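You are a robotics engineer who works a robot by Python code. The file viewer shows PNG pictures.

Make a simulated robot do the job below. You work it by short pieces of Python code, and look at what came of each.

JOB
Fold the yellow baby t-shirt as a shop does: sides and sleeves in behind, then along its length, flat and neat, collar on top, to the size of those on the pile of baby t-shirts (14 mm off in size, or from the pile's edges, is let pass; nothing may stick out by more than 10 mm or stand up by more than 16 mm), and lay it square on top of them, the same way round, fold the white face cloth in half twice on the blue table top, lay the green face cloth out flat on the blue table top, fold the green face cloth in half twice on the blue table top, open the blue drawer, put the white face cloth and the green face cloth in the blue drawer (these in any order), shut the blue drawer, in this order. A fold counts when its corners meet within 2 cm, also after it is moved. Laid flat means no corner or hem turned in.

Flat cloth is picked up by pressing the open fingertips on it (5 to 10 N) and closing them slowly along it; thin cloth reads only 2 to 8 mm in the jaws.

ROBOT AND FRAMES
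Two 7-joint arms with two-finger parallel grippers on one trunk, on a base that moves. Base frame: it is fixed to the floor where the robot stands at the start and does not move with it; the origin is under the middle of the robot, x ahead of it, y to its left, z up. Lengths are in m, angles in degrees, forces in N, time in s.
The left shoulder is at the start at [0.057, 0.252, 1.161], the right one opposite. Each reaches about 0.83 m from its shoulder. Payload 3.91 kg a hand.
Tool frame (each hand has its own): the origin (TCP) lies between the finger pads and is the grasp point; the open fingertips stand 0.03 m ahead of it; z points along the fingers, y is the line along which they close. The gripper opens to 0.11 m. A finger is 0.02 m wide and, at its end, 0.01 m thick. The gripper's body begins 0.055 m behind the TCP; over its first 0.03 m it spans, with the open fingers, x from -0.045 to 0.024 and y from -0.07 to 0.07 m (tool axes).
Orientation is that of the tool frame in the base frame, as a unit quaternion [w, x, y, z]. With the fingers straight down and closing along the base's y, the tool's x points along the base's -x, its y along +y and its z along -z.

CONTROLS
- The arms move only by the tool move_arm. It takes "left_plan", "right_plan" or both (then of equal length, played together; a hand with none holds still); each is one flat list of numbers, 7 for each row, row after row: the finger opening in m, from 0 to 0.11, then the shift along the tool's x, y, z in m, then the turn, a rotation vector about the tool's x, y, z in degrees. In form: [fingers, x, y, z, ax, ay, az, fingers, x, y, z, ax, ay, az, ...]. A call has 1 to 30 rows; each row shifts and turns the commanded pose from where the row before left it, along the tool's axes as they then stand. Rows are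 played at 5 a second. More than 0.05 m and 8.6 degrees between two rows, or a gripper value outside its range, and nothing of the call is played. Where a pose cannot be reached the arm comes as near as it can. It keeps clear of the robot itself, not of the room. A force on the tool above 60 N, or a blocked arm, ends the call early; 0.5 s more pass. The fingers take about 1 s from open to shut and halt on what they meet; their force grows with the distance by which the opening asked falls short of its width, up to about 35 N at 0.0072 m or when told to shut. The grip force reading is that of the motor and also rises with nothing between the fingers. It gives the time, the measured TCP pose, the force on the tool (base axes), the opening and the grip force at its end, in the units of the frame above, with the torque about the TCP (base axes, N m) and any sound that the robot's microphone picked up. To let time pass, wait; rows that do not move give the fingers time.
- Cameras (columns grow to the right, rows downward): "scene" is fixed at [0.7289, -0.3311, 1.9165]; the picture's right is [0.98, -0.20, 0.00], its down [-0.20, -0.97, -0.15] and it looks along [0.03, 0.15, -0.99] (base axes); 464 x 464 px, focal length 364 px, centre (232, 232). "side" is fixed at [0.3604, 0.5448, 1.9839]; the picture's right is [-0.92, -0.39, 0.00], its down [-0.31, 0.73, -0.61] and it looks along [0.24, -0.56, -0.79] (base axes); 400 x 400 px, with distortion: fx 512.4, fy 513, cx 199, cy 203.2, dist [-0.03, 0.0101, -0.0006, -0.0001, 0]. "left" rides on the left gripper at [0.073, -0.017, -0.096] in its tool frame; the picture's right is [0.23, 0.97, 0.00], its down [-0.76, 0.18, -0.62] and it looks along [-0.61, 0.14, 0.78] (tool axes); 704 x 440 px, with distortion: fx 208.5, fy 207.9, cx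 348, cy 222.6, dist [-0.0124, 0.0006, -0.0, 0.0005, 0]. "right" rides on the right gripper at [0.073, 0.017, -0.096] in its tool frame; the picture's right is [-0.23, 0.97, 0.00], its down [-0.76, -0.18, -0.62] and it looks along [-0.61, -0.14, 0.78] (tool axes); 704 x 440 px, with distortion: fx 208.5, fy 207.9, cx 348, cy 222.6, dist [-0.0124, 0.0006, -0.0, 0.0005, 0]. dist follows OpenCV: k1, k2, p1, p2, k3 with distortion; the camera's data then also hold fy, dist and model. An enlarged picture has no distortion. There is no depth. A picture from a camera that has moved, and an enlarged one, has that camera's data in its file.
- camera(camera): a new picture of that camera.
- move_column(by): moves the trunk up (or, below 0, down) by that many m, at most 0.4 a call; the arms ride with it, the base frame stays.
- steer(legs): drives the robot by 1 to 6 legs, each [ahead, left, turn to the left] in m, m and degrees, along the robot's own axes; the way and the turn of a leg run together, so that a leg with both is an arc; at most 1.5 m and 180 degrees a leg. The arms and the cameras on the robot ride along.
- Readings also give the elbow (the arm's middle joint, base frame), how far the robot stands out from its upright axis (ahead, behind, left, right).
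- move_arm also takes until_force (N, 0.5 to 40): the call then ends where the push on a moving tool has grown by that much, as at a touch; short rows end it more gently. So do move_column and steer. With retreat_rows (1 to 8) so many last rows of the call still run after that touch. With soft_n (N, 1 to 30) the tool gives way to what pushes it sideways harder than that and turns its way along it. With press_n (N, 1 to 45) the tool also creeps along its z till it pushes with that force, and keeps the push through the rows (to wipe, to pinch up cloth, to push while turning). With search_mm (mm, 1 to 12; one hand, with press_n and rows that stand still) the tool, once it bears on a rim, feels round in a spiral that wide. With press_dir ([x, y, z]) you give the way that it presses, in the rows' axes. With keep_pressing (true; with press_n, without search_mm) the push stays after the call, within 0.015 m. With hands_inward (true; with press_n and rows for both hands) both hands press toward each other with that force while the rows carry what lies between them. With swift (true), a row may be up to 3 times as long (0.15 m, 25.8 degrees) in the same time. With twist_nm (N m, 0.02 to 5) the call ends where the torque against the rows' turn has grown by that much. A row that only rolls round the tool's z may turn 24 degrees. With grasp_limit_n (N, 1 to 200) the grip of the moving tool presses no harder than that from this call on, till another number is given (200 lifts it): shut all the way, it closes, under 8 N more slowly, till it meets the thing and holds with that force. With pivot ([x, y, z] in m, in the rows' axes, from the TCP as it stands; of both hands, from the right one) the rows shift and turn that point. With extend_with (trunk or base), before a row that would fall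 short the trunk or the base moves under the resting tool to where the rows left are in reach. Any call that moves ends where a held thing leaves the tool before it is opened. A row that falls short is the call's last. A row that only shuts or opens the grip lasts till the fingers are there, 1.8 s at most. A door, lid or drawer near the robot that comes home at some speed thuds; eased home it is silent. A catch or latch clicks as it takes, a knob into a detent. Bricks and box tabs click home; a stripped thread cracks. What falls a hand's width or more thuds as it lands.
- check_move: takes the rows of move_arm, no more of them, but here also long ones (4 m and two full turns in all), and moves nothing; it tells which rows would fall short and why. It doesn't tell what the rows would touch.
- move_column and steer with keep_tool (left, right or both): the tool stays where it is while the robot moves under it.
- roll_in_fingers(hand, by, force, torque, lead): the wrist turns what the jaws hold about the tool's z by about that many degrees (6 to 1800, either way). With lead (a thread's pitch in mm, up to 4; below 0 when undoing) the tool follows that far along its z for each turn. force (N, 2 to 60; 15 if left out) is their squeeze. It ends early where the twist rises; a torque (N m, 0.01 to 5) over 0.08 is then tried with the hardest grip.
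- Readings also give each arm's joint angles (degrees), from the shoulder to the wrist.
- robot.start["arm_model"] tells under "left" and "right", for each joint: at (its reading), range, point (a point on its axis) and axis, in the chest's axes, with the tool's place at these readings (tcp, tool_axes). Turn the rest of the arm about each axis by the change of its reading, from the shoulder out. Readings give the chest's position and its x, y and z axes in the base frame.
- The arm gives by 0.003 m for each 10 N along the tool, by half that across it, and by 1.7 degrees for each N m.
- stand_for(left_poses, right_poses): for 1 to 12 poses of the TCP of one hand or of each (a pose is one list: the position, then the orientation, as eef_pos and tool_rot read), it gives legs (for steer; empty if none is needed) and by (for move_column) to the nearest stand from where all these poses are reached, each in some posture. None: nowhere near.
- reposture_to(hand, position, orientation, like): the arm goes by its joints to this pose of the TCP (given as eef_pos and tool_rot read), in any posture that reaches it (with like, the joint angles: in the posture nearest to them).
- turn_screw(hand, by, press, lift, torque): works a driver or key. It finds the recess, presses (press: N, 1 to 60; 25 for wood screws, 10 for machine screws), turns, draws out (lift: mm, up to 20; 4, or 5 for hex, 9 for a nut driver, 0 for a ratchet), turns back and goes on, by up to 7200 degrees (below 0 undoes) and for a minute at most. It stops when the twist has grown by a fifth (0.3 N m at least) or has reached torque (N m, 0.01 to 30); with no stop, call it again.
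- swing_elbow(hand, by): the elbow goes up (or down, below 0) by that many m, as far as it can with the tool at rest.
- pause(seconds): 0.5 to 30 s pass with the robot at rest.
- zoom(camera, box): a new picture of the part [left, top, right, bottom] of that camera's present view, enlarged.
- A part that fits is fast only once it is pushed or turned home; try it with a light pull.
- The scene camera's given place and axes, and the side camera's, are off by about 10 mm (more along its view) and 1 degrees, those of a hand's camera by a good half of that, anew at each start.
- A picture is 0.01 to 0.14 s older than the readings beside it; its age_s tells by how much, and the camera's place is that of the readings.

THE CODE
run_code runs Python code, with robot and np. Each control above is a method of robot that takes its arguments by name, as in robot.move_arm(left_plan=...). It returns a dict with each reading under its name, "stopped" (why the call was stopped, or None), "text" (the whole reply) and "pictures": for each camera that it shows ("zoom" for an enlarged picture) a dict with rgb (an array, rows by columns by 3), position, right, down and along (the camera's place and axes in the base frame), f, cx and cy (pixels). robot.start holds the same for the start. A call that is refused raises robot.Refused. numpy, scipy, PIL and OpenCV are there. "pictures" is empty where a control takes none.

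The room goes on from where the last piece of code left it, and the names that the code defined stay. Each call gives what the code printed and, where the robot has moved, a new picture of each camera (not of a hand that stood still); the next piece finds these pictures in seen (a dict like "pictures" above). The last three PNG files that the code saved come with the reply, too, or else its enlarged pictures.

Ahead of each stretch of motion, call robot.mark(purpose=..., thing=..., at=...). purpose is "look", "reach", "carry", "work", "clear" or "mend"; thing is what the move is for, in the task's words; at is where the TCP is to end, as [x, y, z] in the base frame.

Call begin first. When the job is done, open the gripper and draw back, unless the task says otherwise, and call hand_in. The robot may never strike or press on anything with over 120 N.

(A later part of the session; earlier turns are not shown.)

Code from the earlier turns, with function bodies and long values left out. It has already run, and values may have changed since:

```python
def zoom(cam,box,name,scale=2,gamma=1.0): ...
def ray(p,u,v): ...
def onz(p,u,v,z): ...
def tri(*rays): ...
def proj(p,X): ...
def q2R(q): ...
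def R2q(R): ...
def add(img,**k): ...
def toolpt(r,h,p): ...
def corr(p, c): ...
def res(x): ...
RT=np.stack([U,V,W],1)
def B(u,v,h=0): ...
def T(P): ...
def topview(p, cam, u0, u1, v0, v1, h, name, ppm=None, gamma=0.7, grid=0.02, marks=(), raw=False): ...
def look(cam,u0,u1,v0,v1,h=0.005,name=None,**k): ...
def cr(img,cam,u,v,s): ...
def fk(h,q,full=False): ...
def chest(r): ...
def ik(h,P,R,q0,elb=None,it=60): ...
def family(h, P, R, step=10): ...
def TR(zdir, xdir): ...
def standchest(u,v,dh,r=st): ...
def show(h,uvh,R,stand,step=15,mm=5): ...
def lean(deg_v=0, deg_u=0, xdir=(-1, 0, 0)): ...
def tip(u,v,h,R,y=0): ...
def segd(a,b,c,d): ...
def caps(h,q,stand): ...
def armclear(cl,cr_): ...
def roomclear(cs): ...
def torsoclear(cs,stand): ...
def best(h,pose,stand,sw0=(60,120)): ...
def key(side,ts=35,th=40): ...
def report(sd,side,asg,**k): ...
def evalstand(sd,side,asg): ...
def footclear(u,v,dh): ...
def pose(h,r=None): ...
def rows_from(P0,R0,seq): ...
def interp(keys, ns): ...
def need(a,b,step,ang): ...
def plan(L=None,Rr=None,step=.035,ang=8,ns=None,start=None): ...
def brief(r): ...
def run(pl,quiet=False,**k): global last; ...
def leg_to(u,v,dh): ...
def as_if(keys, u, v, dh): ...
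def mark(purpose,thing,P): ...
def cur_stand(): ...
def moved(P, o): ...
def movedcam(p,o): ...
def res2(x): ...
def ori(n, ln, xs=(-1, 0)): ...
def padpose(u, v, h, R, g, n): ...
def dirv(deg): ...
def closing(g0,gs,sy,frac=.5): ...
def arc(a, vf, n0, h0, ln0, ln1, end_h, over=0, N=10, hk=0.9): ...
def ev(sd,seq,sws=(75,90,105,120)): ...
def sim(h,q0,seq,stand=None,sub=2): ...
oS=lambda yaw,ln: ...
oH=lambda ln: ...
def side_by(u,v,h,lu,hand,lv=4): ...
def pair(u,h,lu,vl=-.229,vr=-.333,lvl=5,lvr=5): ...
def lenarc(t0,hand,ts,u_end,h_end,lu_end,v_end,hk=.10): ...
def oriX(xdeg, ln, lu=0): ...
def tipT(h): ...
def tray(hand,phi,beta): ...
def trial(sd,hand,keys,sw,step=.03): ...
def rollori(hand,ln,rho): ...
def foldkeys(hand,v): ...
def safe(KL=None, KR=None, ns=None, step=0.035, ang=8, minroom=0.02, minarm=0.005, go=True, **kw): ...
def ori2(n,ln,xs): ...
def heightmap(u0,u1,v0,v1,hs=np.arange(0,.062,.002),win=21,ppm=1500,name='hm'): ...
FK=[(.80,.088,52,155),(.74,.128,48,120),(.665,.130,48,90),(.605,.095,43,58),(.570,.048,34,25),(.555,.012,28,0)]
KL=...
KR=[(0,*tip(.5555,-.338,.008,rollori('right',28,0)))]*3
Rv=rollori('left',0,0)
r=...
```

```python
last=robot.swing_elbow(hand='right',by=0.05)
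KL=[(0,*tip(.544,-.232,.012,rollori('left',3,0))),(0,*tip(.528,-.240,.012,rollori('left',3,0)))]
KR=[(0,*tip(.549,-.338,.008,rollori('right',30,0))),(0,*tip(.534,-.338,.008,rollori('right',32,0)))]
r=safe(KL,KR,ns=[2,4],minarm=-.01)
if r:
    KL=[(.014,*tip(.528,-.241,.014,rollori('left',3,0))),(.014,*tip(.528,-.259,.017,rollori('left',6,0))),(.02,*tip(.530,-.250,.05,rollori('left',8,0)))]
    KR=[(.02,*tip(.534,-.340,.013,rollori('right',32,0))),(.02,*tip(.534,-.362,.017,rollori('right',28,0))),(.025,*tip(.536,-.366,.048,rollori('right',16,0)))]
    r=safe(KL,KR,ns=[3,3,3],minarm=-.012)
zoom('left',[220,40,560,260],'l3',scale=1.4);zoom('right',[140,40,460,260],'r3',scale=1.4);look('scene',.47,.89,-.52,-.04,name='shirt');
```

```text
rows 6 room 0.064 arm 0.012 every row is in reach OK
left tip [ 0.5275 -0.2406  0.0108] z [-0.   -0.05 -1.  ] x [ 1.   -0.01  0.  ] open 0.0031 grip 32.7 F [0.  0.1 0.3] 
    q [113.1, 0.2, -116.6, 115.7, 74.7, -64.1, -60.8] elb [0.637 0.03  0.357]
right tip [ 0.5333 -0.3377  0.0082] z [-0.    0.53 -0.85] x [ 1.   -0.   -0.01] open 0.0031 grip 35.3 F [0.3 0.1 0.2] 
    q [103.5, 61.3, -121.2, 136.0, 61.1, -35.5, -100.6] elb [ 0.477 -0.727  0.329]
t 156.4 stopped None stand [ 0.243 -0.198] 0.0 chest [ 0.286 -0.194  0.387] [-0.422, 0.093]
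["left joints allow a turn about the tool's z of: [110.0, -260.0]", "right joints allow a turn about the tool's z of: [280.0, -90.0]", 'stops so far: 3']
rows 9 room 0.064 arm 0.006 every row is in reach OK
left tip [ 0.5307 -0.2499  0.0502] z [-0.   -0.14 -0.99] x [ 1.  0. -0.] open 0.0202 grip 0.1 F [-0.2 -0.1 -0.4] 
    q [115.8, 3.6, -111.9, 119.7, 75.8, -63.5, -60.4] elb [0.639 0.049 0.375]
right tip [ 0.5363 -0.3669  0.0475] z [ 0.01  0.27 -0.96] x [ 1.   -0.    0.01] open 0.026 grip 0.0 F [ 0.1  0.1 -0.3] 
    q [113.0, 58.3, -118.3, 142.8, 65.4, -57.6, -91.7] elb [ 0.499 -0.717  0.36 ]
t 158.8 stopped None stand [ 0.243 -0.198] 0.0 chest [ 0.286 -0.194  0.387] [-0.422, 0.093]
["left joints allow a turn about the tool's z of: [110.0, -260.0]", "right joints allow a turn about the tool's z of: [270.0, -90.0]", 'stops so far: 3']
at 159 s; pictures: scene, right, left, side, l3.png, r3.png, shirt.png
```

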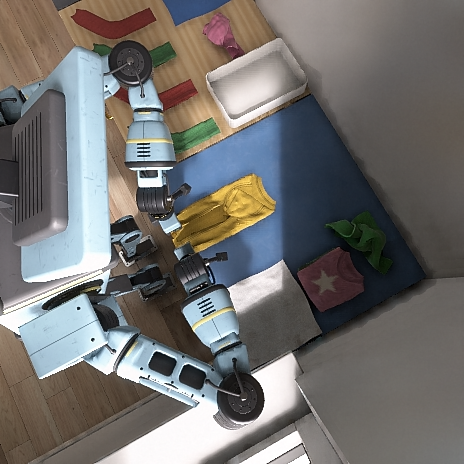

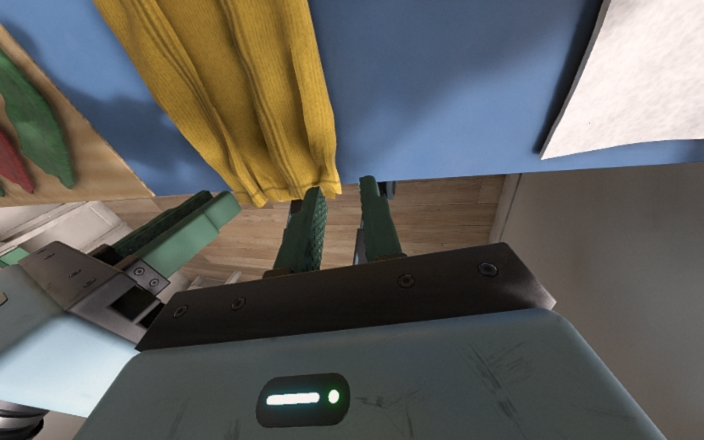

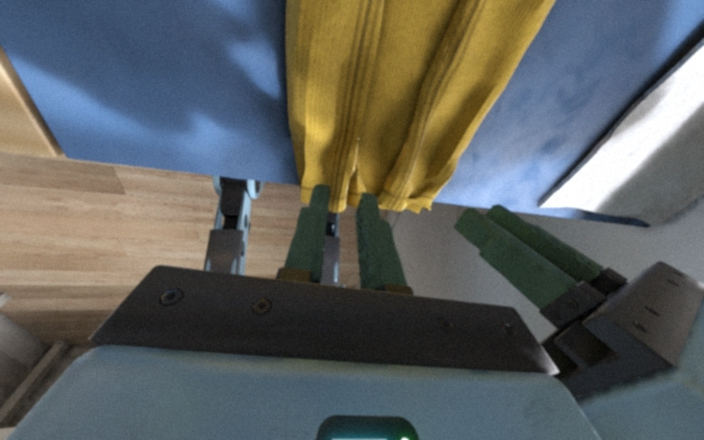

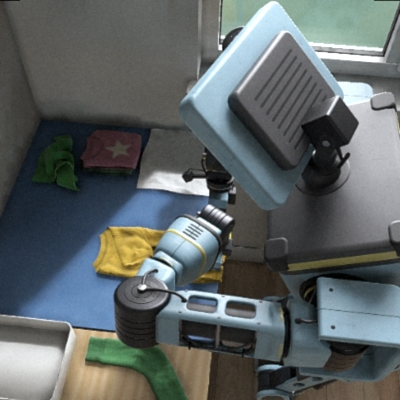

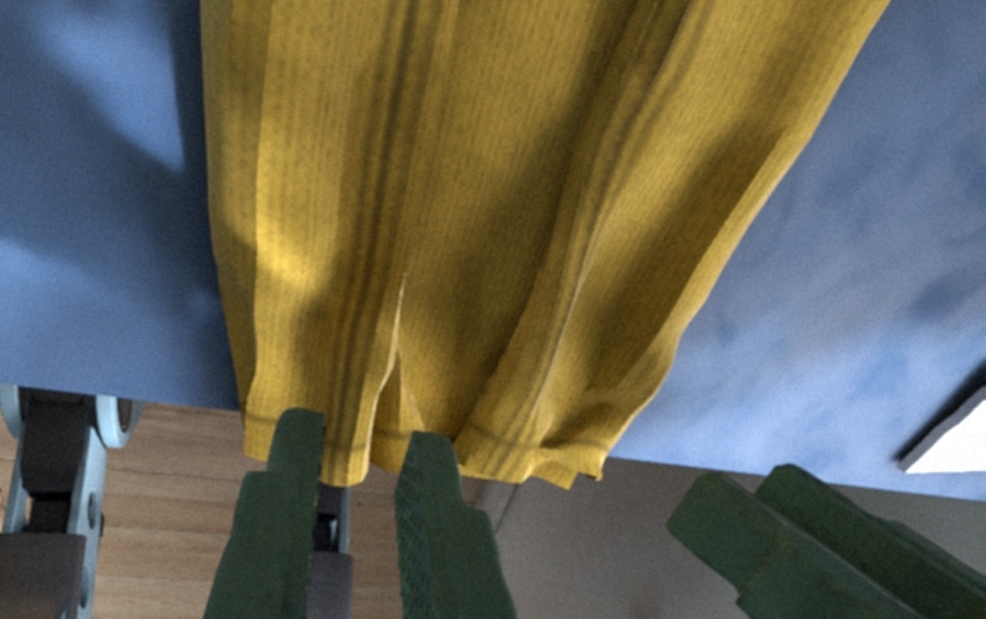

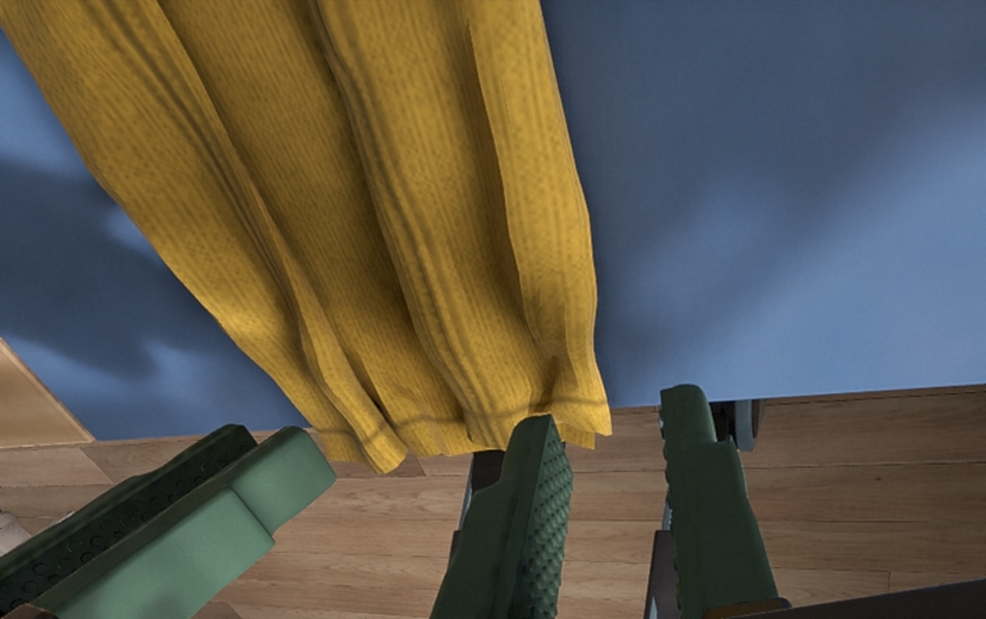

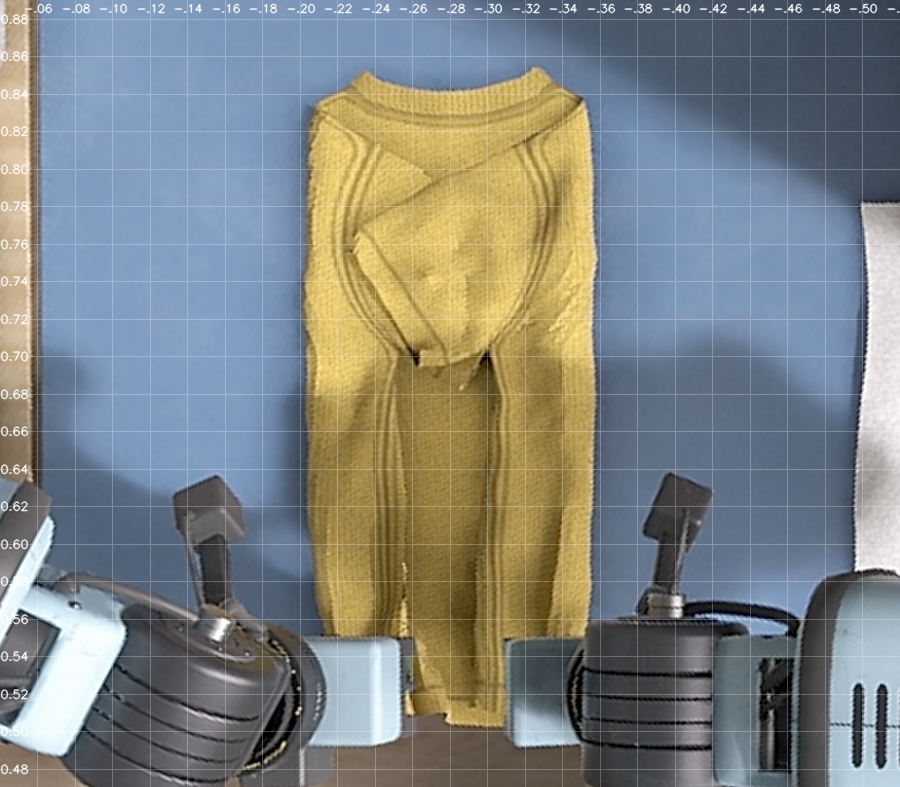

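```python
look('right',.48,.60,-.39,-.18,name='rt',h=.006,gamma=1,grid=.01);look('left',.48,.60,-.39,-.18,name='lt',h=.012,gamma=1,grid=.01)
seqF=[pair(.525,.005,-14,-.235,-.332),pair(.68,.12,5,-.232,-.33),pair(.812,.035,22,-.232,-.33)]
for s_ in((.243,-.198,0),(.255,-.25,0),(.24,-.26,0),(.26,-.26,0)): print(s_,ev(standchest(*s_),seqF))
```

```text
(0.243, -0.198, 0) None
(0.255, -0.25, 0) [ 3.4513 26.5619  0.0028  0.037   0.0273]
(0.24, -0.26, 0) None
(0.26, -0.26, 0) [ 4.0112 34.7369  0.0054  0.0482  0.0273]
at 159 s; pictures: rt.png, lt.png
```

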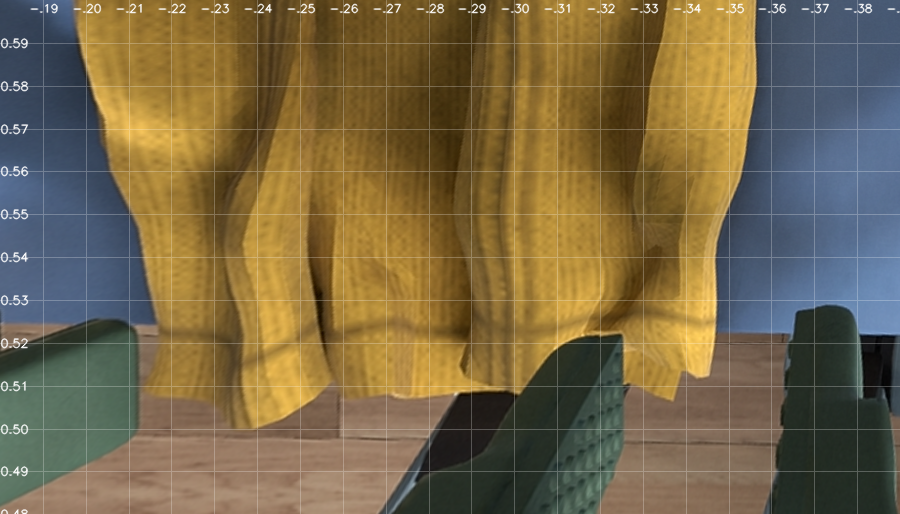

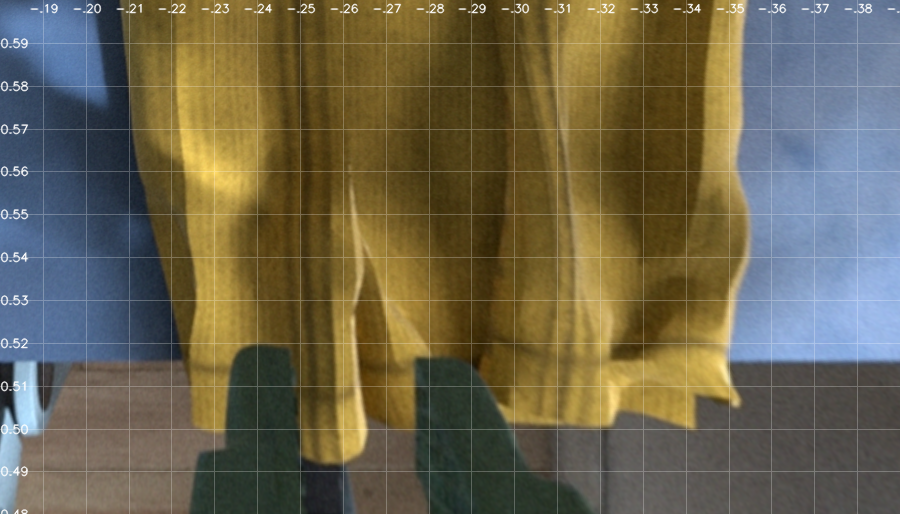

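```python
def fb(hand,lu,lv=7):
    s=1 if hand=='left' else -1
    return lean(s*lv,lu,(0,s,0))
def innerpad(u,v,h,R,g,d=(1,0)):
    # pose with the tip of the pad on the d side at (u,v,h)
    return padpose(u,v,h,R,g,(-d[0],-d[1]))
mark('reach','yellow baby t-shirt, hem',B(.51,-.28,.05))
last=robot.steer(legs=[leg_to(.255,-.256,0)]);brief(last)
KL=[(.03,*tip(.535,-.262,.055,oriX(45,10,0))),innerpad(.526,-.236,.040,fb('left',-15),.036)]
KR=[(.03,*tip(.548,-.385,.052,oriX(-45,8,0))),innerpad(.534,-.333,.036,fb('right',-15),.036)]
r=safe(KL,KR,minarm=0)
look('right',.48,.60,-.39,-.18,name='rt',h=.004,gamma=1,grid=.01);look('left',.48,.60,-.39,-.18,name='lt',h=.008,gamma=1,grid=.01);
```

```text
left tip [ 0.5423 -0.3088  0.0494] z [-0.   -0.14 -0.99] x [ 1.  0. -0.] open 0.0202 grip 0.1 F [-0.3 -0.4 -0.5] 
    q [115.7, 3.5, -112.0, 119.6, 75.7, -63.4, -60.3] elb [ 0.65  -0.009  0.375]
right tip [ 0.548  -0.4256  0.0474] z [ 0.01  0.27 -0.96] x [ 1.   -0.    0.01] open 0.026 grip 0.0 F [ 0.1 -0.2 -0.2] 
    q [113.0, 58.2, -118.3, 142.8, 65.4, -57.5, -91.6] elb [ 0.511 -0.775  0.359]
t 160.3 stopped None stand [ 0.256 -0.252] -0.2 chest [ 0.297 -0.253  0.387] [-0.421, 0.093]
['stops so far: 3']
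rows 12 room 0.036 arm 0.004 right hand would fall short: row 11, 12 (row 11: joint 4 at its end (1 is at the shoulder); short by 0.013 m and 7.0 degrees; the last pose is in reach with the trunk moved by 0.05 m; with extend_with the robot looks for a place from which the rows are in reach) NOT MOVED
{'left': array([ 105.,    9., -115.,  139.,   48.,  -87.,   45.]), 'right': array([  94.,   27., -110.,  144.,   40.,  -91.,   31.])}
at 160 s; pictures: scene, right, left, side, rt.png, lt.png
```

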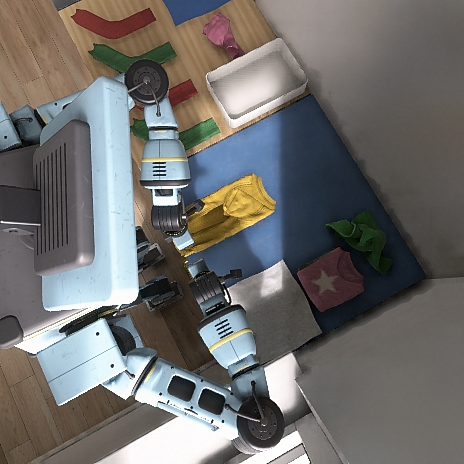

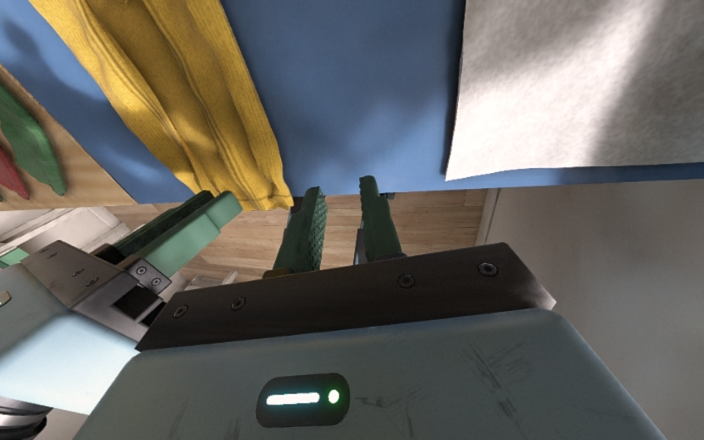

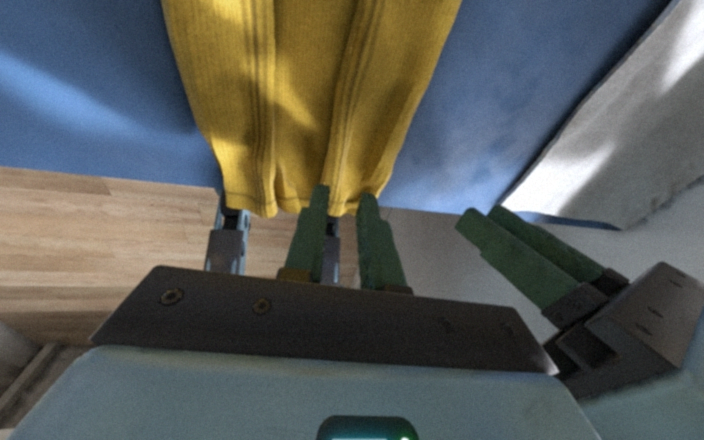

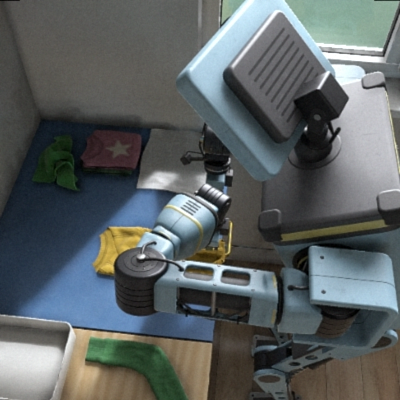

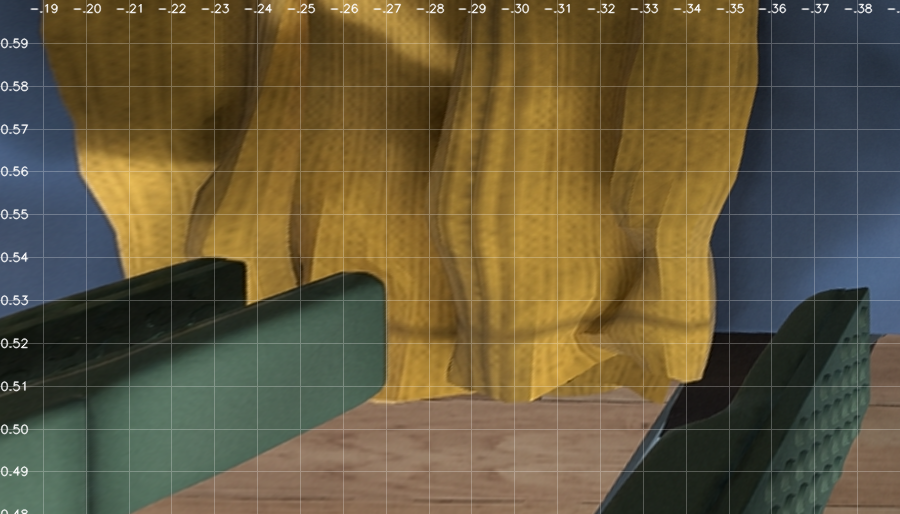

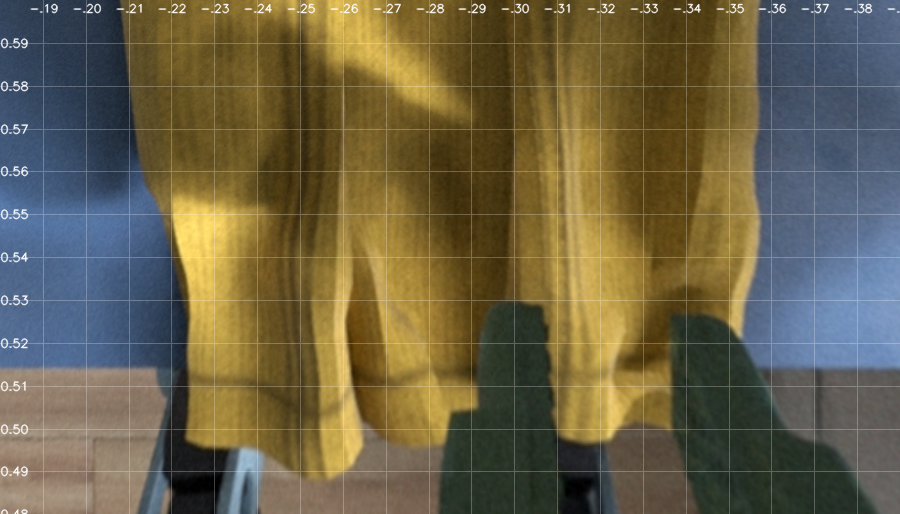

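```python
KL=[(.03,*tip(.535,-.262,.055,oriX(45,10,0))),innerpad(.526,-.236,.036,fb('left',-9),.037),innerpad(.525,-.237,.017,fb('left',-14),.037)]
KR=[(.03,*tip(.548,-.385,.050,oriX(-45,8,0))),innerpad(.534,-.333,.030,fb('right',-8),.037),innerpad(.534,-.332,.013,fb('right',-13),.037)]
r=safe(KL,KR,minarm=0,ns=[6,6,3])
if r:
    r=run({'left_plan':[.037,0,0,.002,0,0,0]*2+[.037,0,0,0,0,0,0]*5,'right_plan':[.037,0,0,.002,0,0,0]*2+[.037,0,0,0,0,0,0]*5},press_n=5)
    zoom('left',[250,110,450,260],'l3',scale=1.4);zoom('right',[250,110,450,260],'r3',scale=1.4);
```

```text
rows 15 room 0.036 arm 0.004 every row is in reach OK
left tip [ 0.5066 -0.2365  0.013 ] z [ 0.24 -0.12 -0.96] x [ 0.03  0.99 -0.12] open 0.0361 grip 0.0 F [-0.8 -0.2  0.2] 
    q [102.1, 9.6, -117.3, 136.5, 44.9, -84.7, 44.2] elb [0.638 0.027 0.294]
right tip [ 0.5157 -0.3319  0.0099] z [ 0.22  0.12 -0.97] x [ 0.03 -0.99 -0.12] open 0.0361 grip 0.0 F [0.  0.  0.2] 
    q [93.5, 27.7, -112.3, 142.6, 38.7, -87.0, 29.3] elb [ 0.598 -0.637  0.258]
t 163.7 stopped None stand [ 0.256 -0.252] -0.2 chest [ 0.297 -0.253  0.387] [-0.421, 0.093]
["left joints allow a turn about the tool's z of: [120.0, -170.0]", "right joints allow a turn about the tool's z of: [200.0, -250.0]", 'stops so far: 3']
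left tip [ 0.5092 -0.2386  0.0017] z [ 0.24 -0.12 -0.96] x [ 0.03  0.99 -0.12] open 0.0361 grip 0.6 F [-0.5  0.6  6.1] 
    q [101.0, 9.5, -118.4, 134.8, 43.3, -83.7, 43.5] elb [0.637 0.027 0.287]
right tip [ 0.5177 -0.3308 -0.    ] z [ 0.22  0.12 -0.97] x [ 0.03 -0.99 -0.12] open 0.0361 grip 0.6 F [-0.6 -0.5  4.9] 
    q [92.5, 27.7, -113.1, 141.1, 37.1, -86.0, 28.6] elb [ 0.595 -0.637  0.253]
t 165.4 stopped None stand [ 0.256 -0.252] -0.2 chest [ 0.297 -0.253  0.387] [-0.421, 0.093]
["left joints allow a turn about the tool's z of: [110.0, -210.0]", "right joints allow a turn about the tool's z of: [230.0, -250.0]", 'stops so far: 3']
at 165 s; pictures: scene, right, left, side, l3.png, r3.png
```

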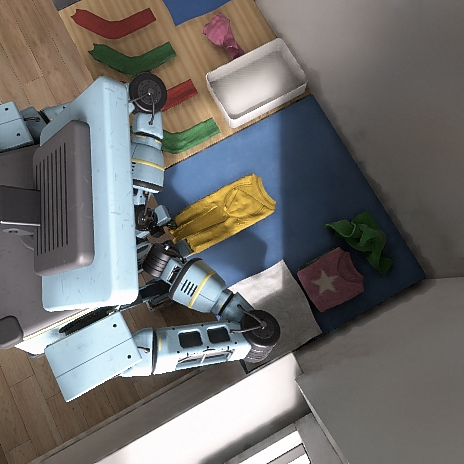

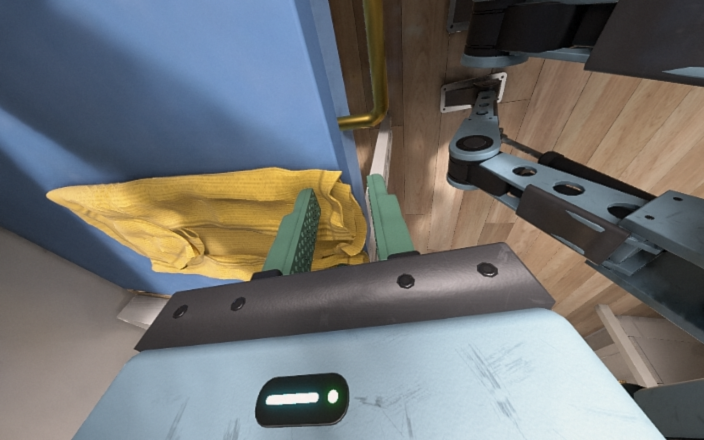

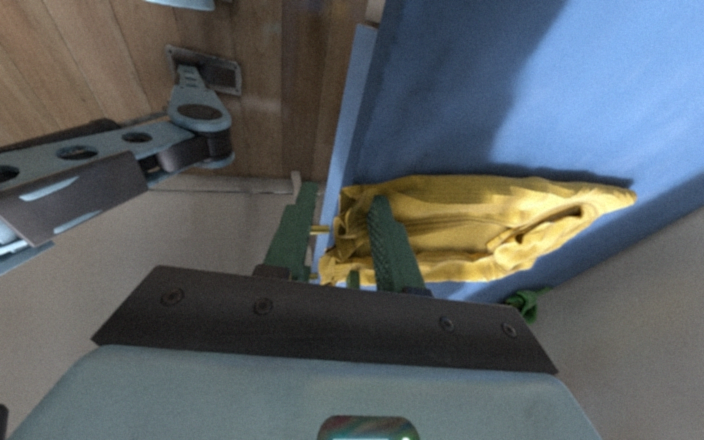

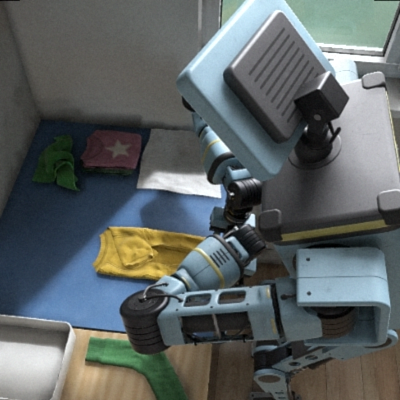

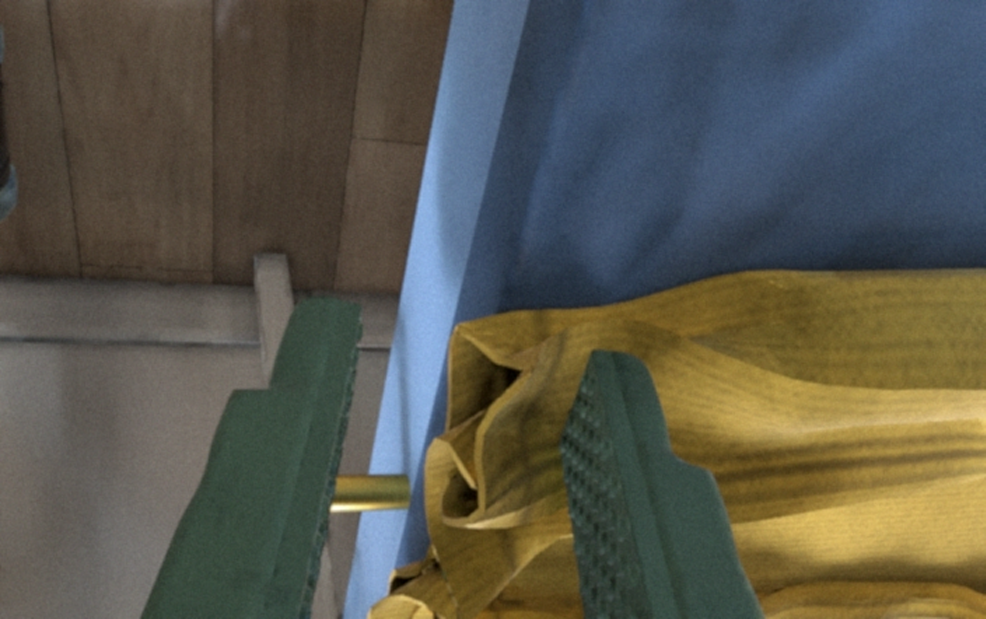

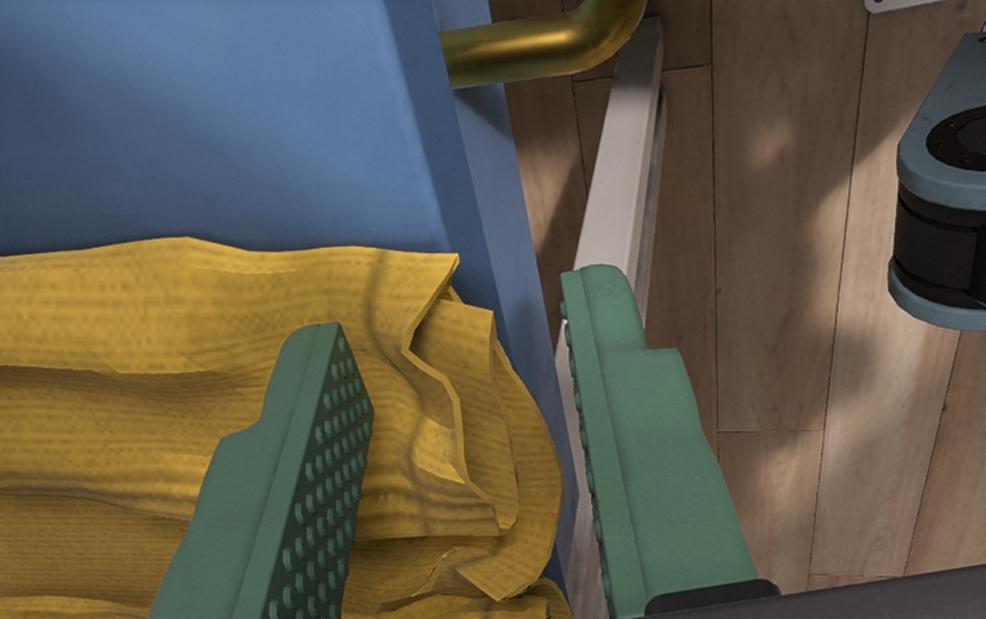

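```python
def innertip(h,g,d=(1,0)):
    P,R=pose(h);s=np.sign(R[:,1]@(RT@np.array([d[0],d[1],0])));return T(P+R@np.array([0,s*g/2,.03]))
iL=innertip('left',.0361);iR=innertip('right',.0361);print(iL,iR)
sch=[(.030,0),(.024,0),(.019,2),(.015,5),(.011,7),(.007,8)]
SL=[innerpad(*iL,fb('left',-14+d),g) for g,d in sch];SR=[innerpad(*iR,fb('right',-13+d),g) for g,d in sch]
SL.append((0,*SL[-1][1:]));SR.append((0,*SR[-1][1:]))
mark('work','yellow baby t-shirt, pinch hem',SL[-1][1])
r=run({'left_plan':rows_from(*pose('left'),SL),'right_plan':rows_from(*pose('right'),SR)},press_n=5)
zoom('left',[250,110,450,260],'l3',scale=1.4);zoom('right',[250,110,450,260],'r3',scale=1.4);
```

```text
[ 0.5267 -0.2386  0.0061] [ 0.5353 -0.3307  0.004 ]
left tip [ 0.5232 -0.2387  0.0066] z [ 0.1  -0.12 -0.99] x [ 0.02  0.99 -0.12] open 0.0034 grip 34.9 F [-0.2 -0.2  4.8] 
    q [103.1, 14.4, -114.3, 131.1, 54.4, -75.1, 33.8] elb [0.637 0.054 0.302]
right tip [ 0.5319 -0.3308  0.0039] z [ 0.09  0.12 -0.99] x [ 0.01 -0.99 -0.12] open 0.0062 grip 4.3 F [-0.6  0.3  4.9] 
    q [95.0, 30.5, -108.5, 136.7, 50.2, -79.5, 21.7] elb [ 0.595 -0.651  0.269]
t 171.8 stopped None stand [ 0.256 -0.252] -0.2 chest [ 0.297 -0.253  0.387] [-0.421, 0.093]
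["left joints allow a turn about the tool's z of: [160.0, -180.0]", "right joints allow a turn about the tool's z of: [190.0, -230.0]", 'stops so far: 3']
at 172 s; pictures: scene, right, left, side, l3.png, r3.png
```

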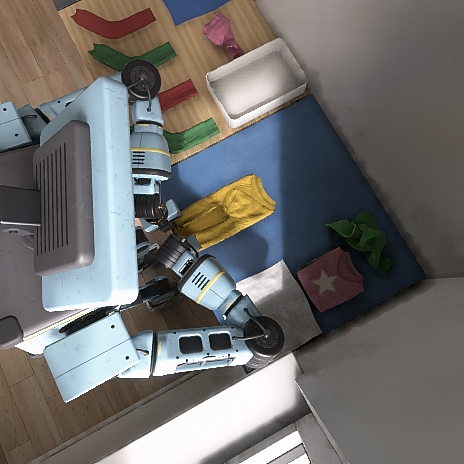

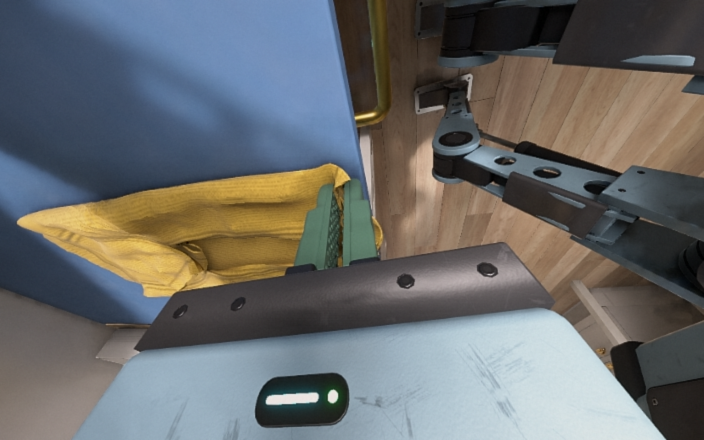

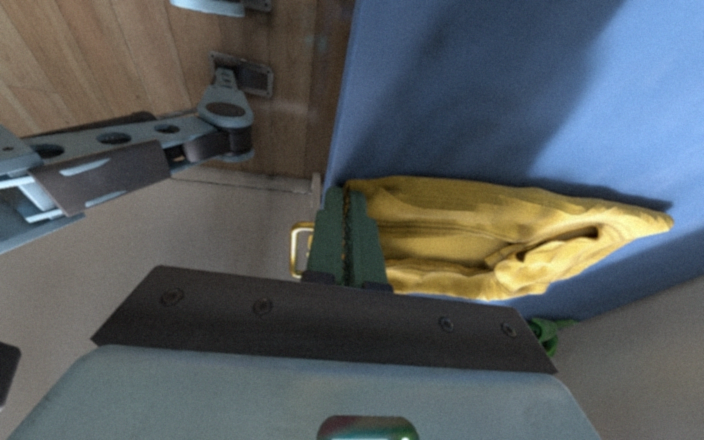

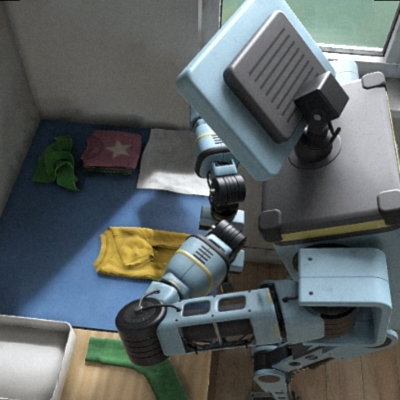

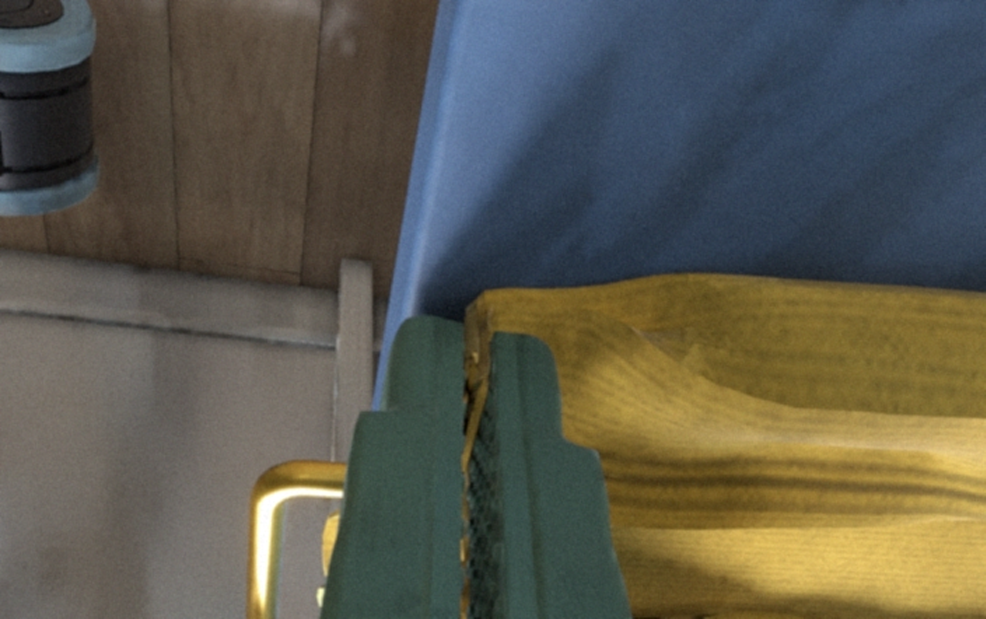

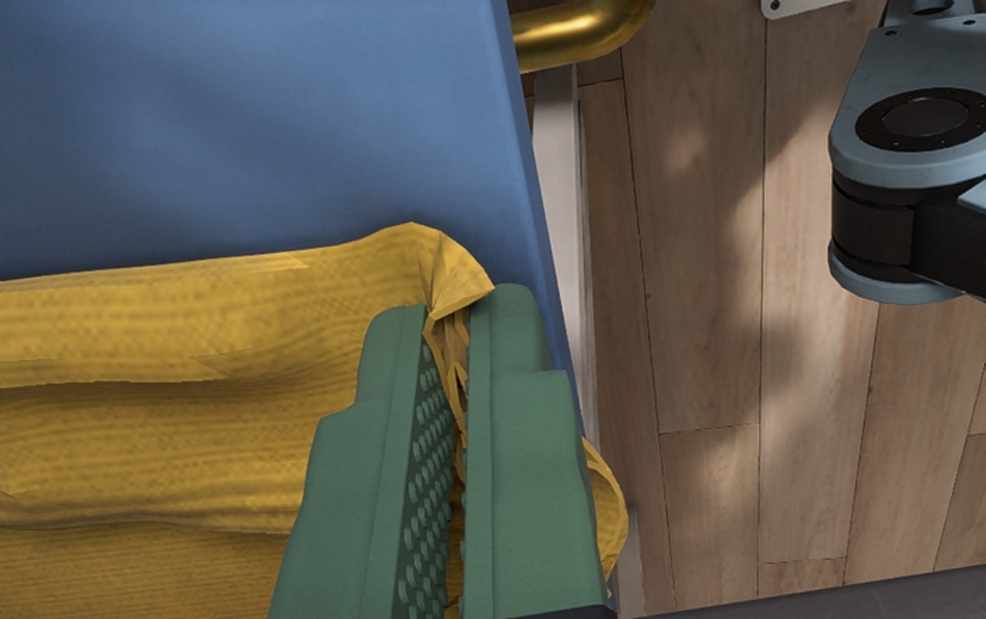

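```python
r=run({'left_plan':[0]*7*2,'right_plan':[0]*7*2},quiet=True);print(r['left_opening'],r['left_grip_force'],r['right_opening'],r['right_grip_force'])
FK=[(.538,.045,0),(.575,.095,4),(.635,.120,8)]
KL=[(0,*tip(u-.004,v,h+.003,fb('left',lu,6))) for (u,h,lu),v in zip(FK,[-.231,-.226,-.226])]
KR=[(0,*tip(u+.004,v,h,fb('right',lu,6))) for (u,h,lu),v in zip(FK,[-.333,-.334,-.334])]
mark('work','yellow baby t-shirt, fold along its length',B(.803,-.226,.06))
r=safe(KL,KR,ns=[3,3,3],minarm=0)
zoom('left',[220,90,560,310],'l3',scale=1.4);zoom('right',[160,90,500,310],'r3',scale=1.4);look('scene',.47,.89,-.52,-.04,name='shirt');
```

```text
0.0034 35.3 0.0062 4.7
rows 9 room 0.043 arm 0.033 every row is in reach OK
left tip [ 0.6326 -0.2249  0.1206] z [-0.14 -0.11 -0.98] x [-0.01  0.99 -0.11] open 0.0034 grip 35.1 F [ 0.6  0.2 -0.2] 
    q [114.7, 23.5, -97.6, 113.4, 95.3, -77.0, -0.9] elb [0.634 0.103 0.376]
right tip [ 0.64   -0.3332  0.1174] z [-0.14  0.1  -0.98] x [-0.02 -0.99 -0.1 ] open 0.0039 grip 34.9 F [-0.  -0.1 -0.2] 
    q [108.9, 32.2, -91.8, 116.4, 92.4, -82.8, -5.9] elb [ 0.611 -0.659  0.349]
t 174.6 stopped None stand [ 0.256 -0.252] -0.2 chest [ 0.298 -0.253  0.387] [-0.421, 0.093]
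["left joints allow a turn about the tool's z of: [170.0, -170.0]", "right joints allow a turn about the tool's z of: [180.0, -160.0]", 'stops so far: 3']
at 175 s; pictures: scene, right, left, side, l3.png, r3.png, shirt.png
```

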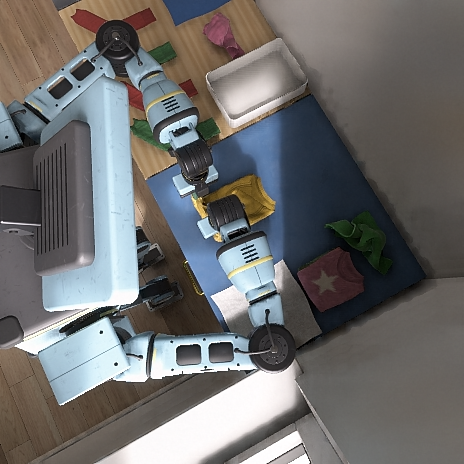

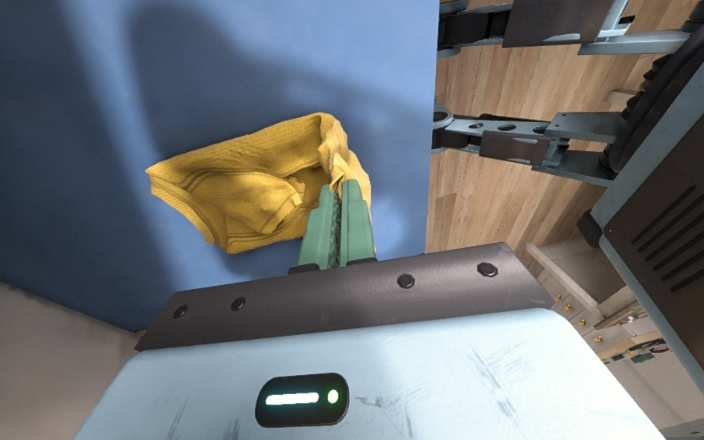

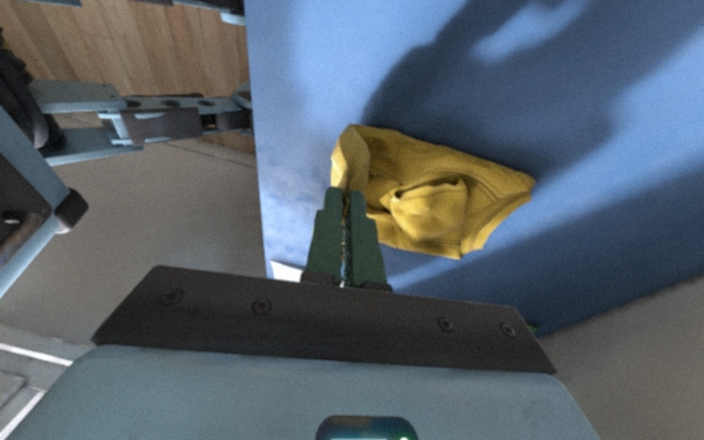

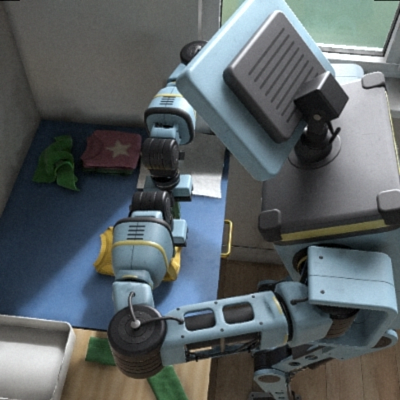

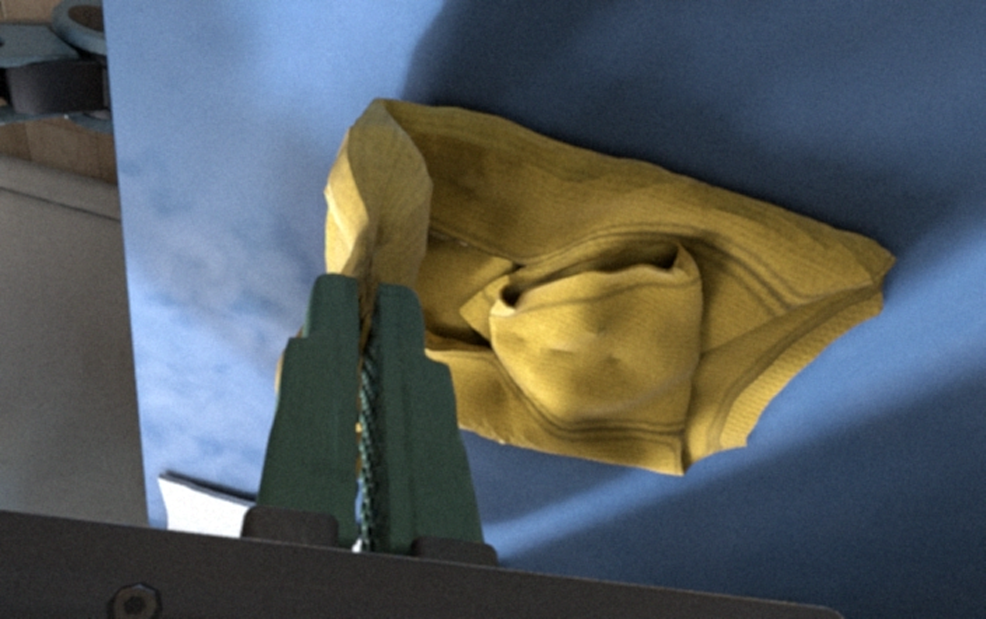

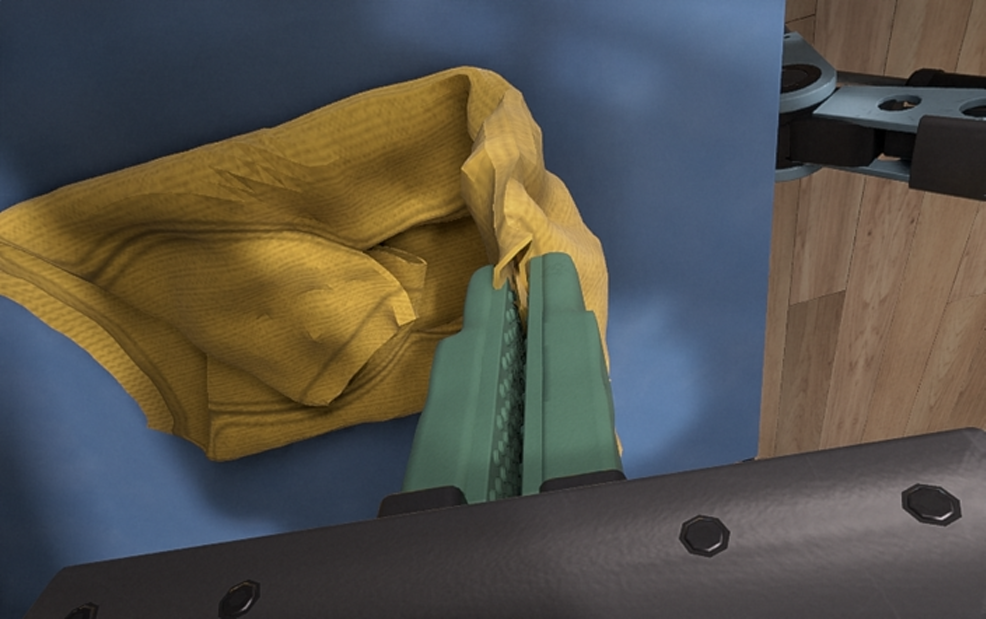

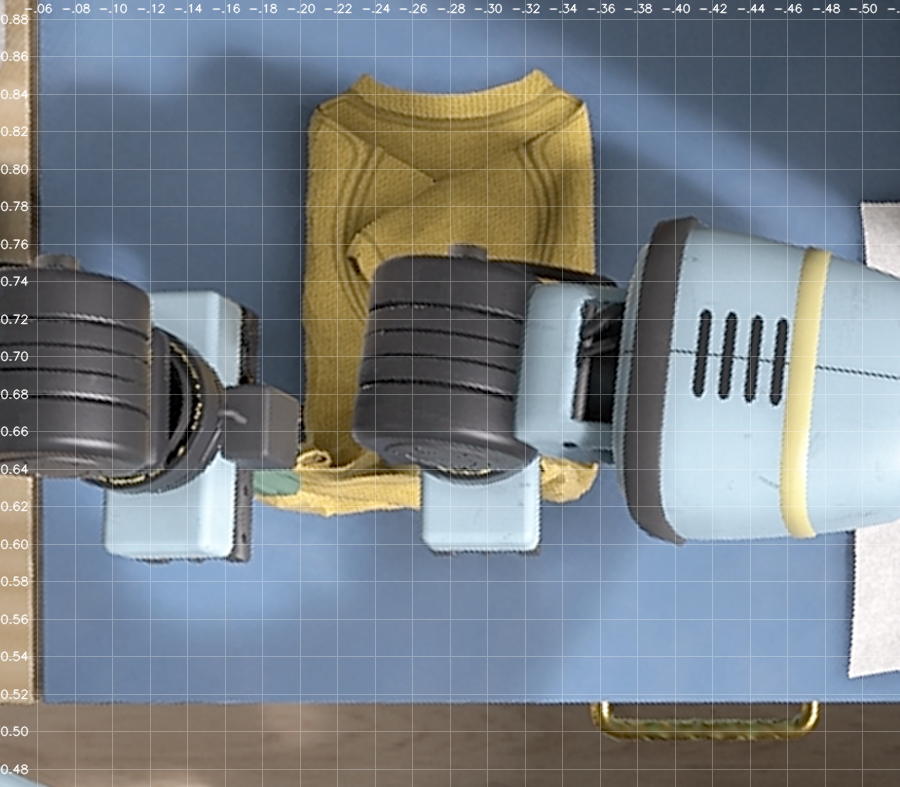

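```python
FK=[(.71,.113,14),(.77,.075,19),(.800,.032,23)]
KL=[(0,*tip(u-.004,-.229,h+.003,fb('left',lu,6))) for (u,h,lu) in FK]
KR=[(0,*tip(u+.004,-.336,h,fb('right',lu,6))) for (u,h,lu) in FK]
r=safe(KL,KR,ns=[4,4,4],minarm=0)
zoom('left',[120,40,480,290],'l3',scale=1.4);zoom('right',[220,40,580,290],'r3',scale=1.4);look('scene',.62,.90,-.42,-.14,h=.015,name='shirt',grid=.01);
```

```text
rows 12 room 0.070 arm 0.040 every row is in reach OK
left tip [ 0.7944 -0.2291  0.0342] z [-0.39 -0.1  -0.92] x [-0.04  1.   -0.09] open 0.0034 grip 35.5 F [ 0.5 -0.1 -0.4] 
    q [102.5, 1.4, -95.5, 43.5, 105.5, -90.5, -47.6] elb [ 0.642 -0.025  0.305]
right tip [ 0.8035 -0.3365  0.0319] z [-0.39  0.1  -0.92] x [-0.03 -1.   -0.09] open 0.0039 grip 35.0 F [-0.1  0.3 -0.2] 
    q [101.0, 8.6, -91.3, 47.6, 100.8, -92.8, -50.7] elb [ 0.639 -0.526  0.299]
t 177.8 stopped None stand [ 0.256 -0.252] -0.2 chest [ 0.298 -0.253  0.386] [-0.421, 0.093]
["left joints allow a turn about the tool's z of: [120.0, -220.0]", "right joints allow a turn about the tool's z of: [230.0, -120.0]", 'stops so far: 3']
at 178 s; pictures: scene, right, left, side, l3.png, r3.png, shirt.png
```

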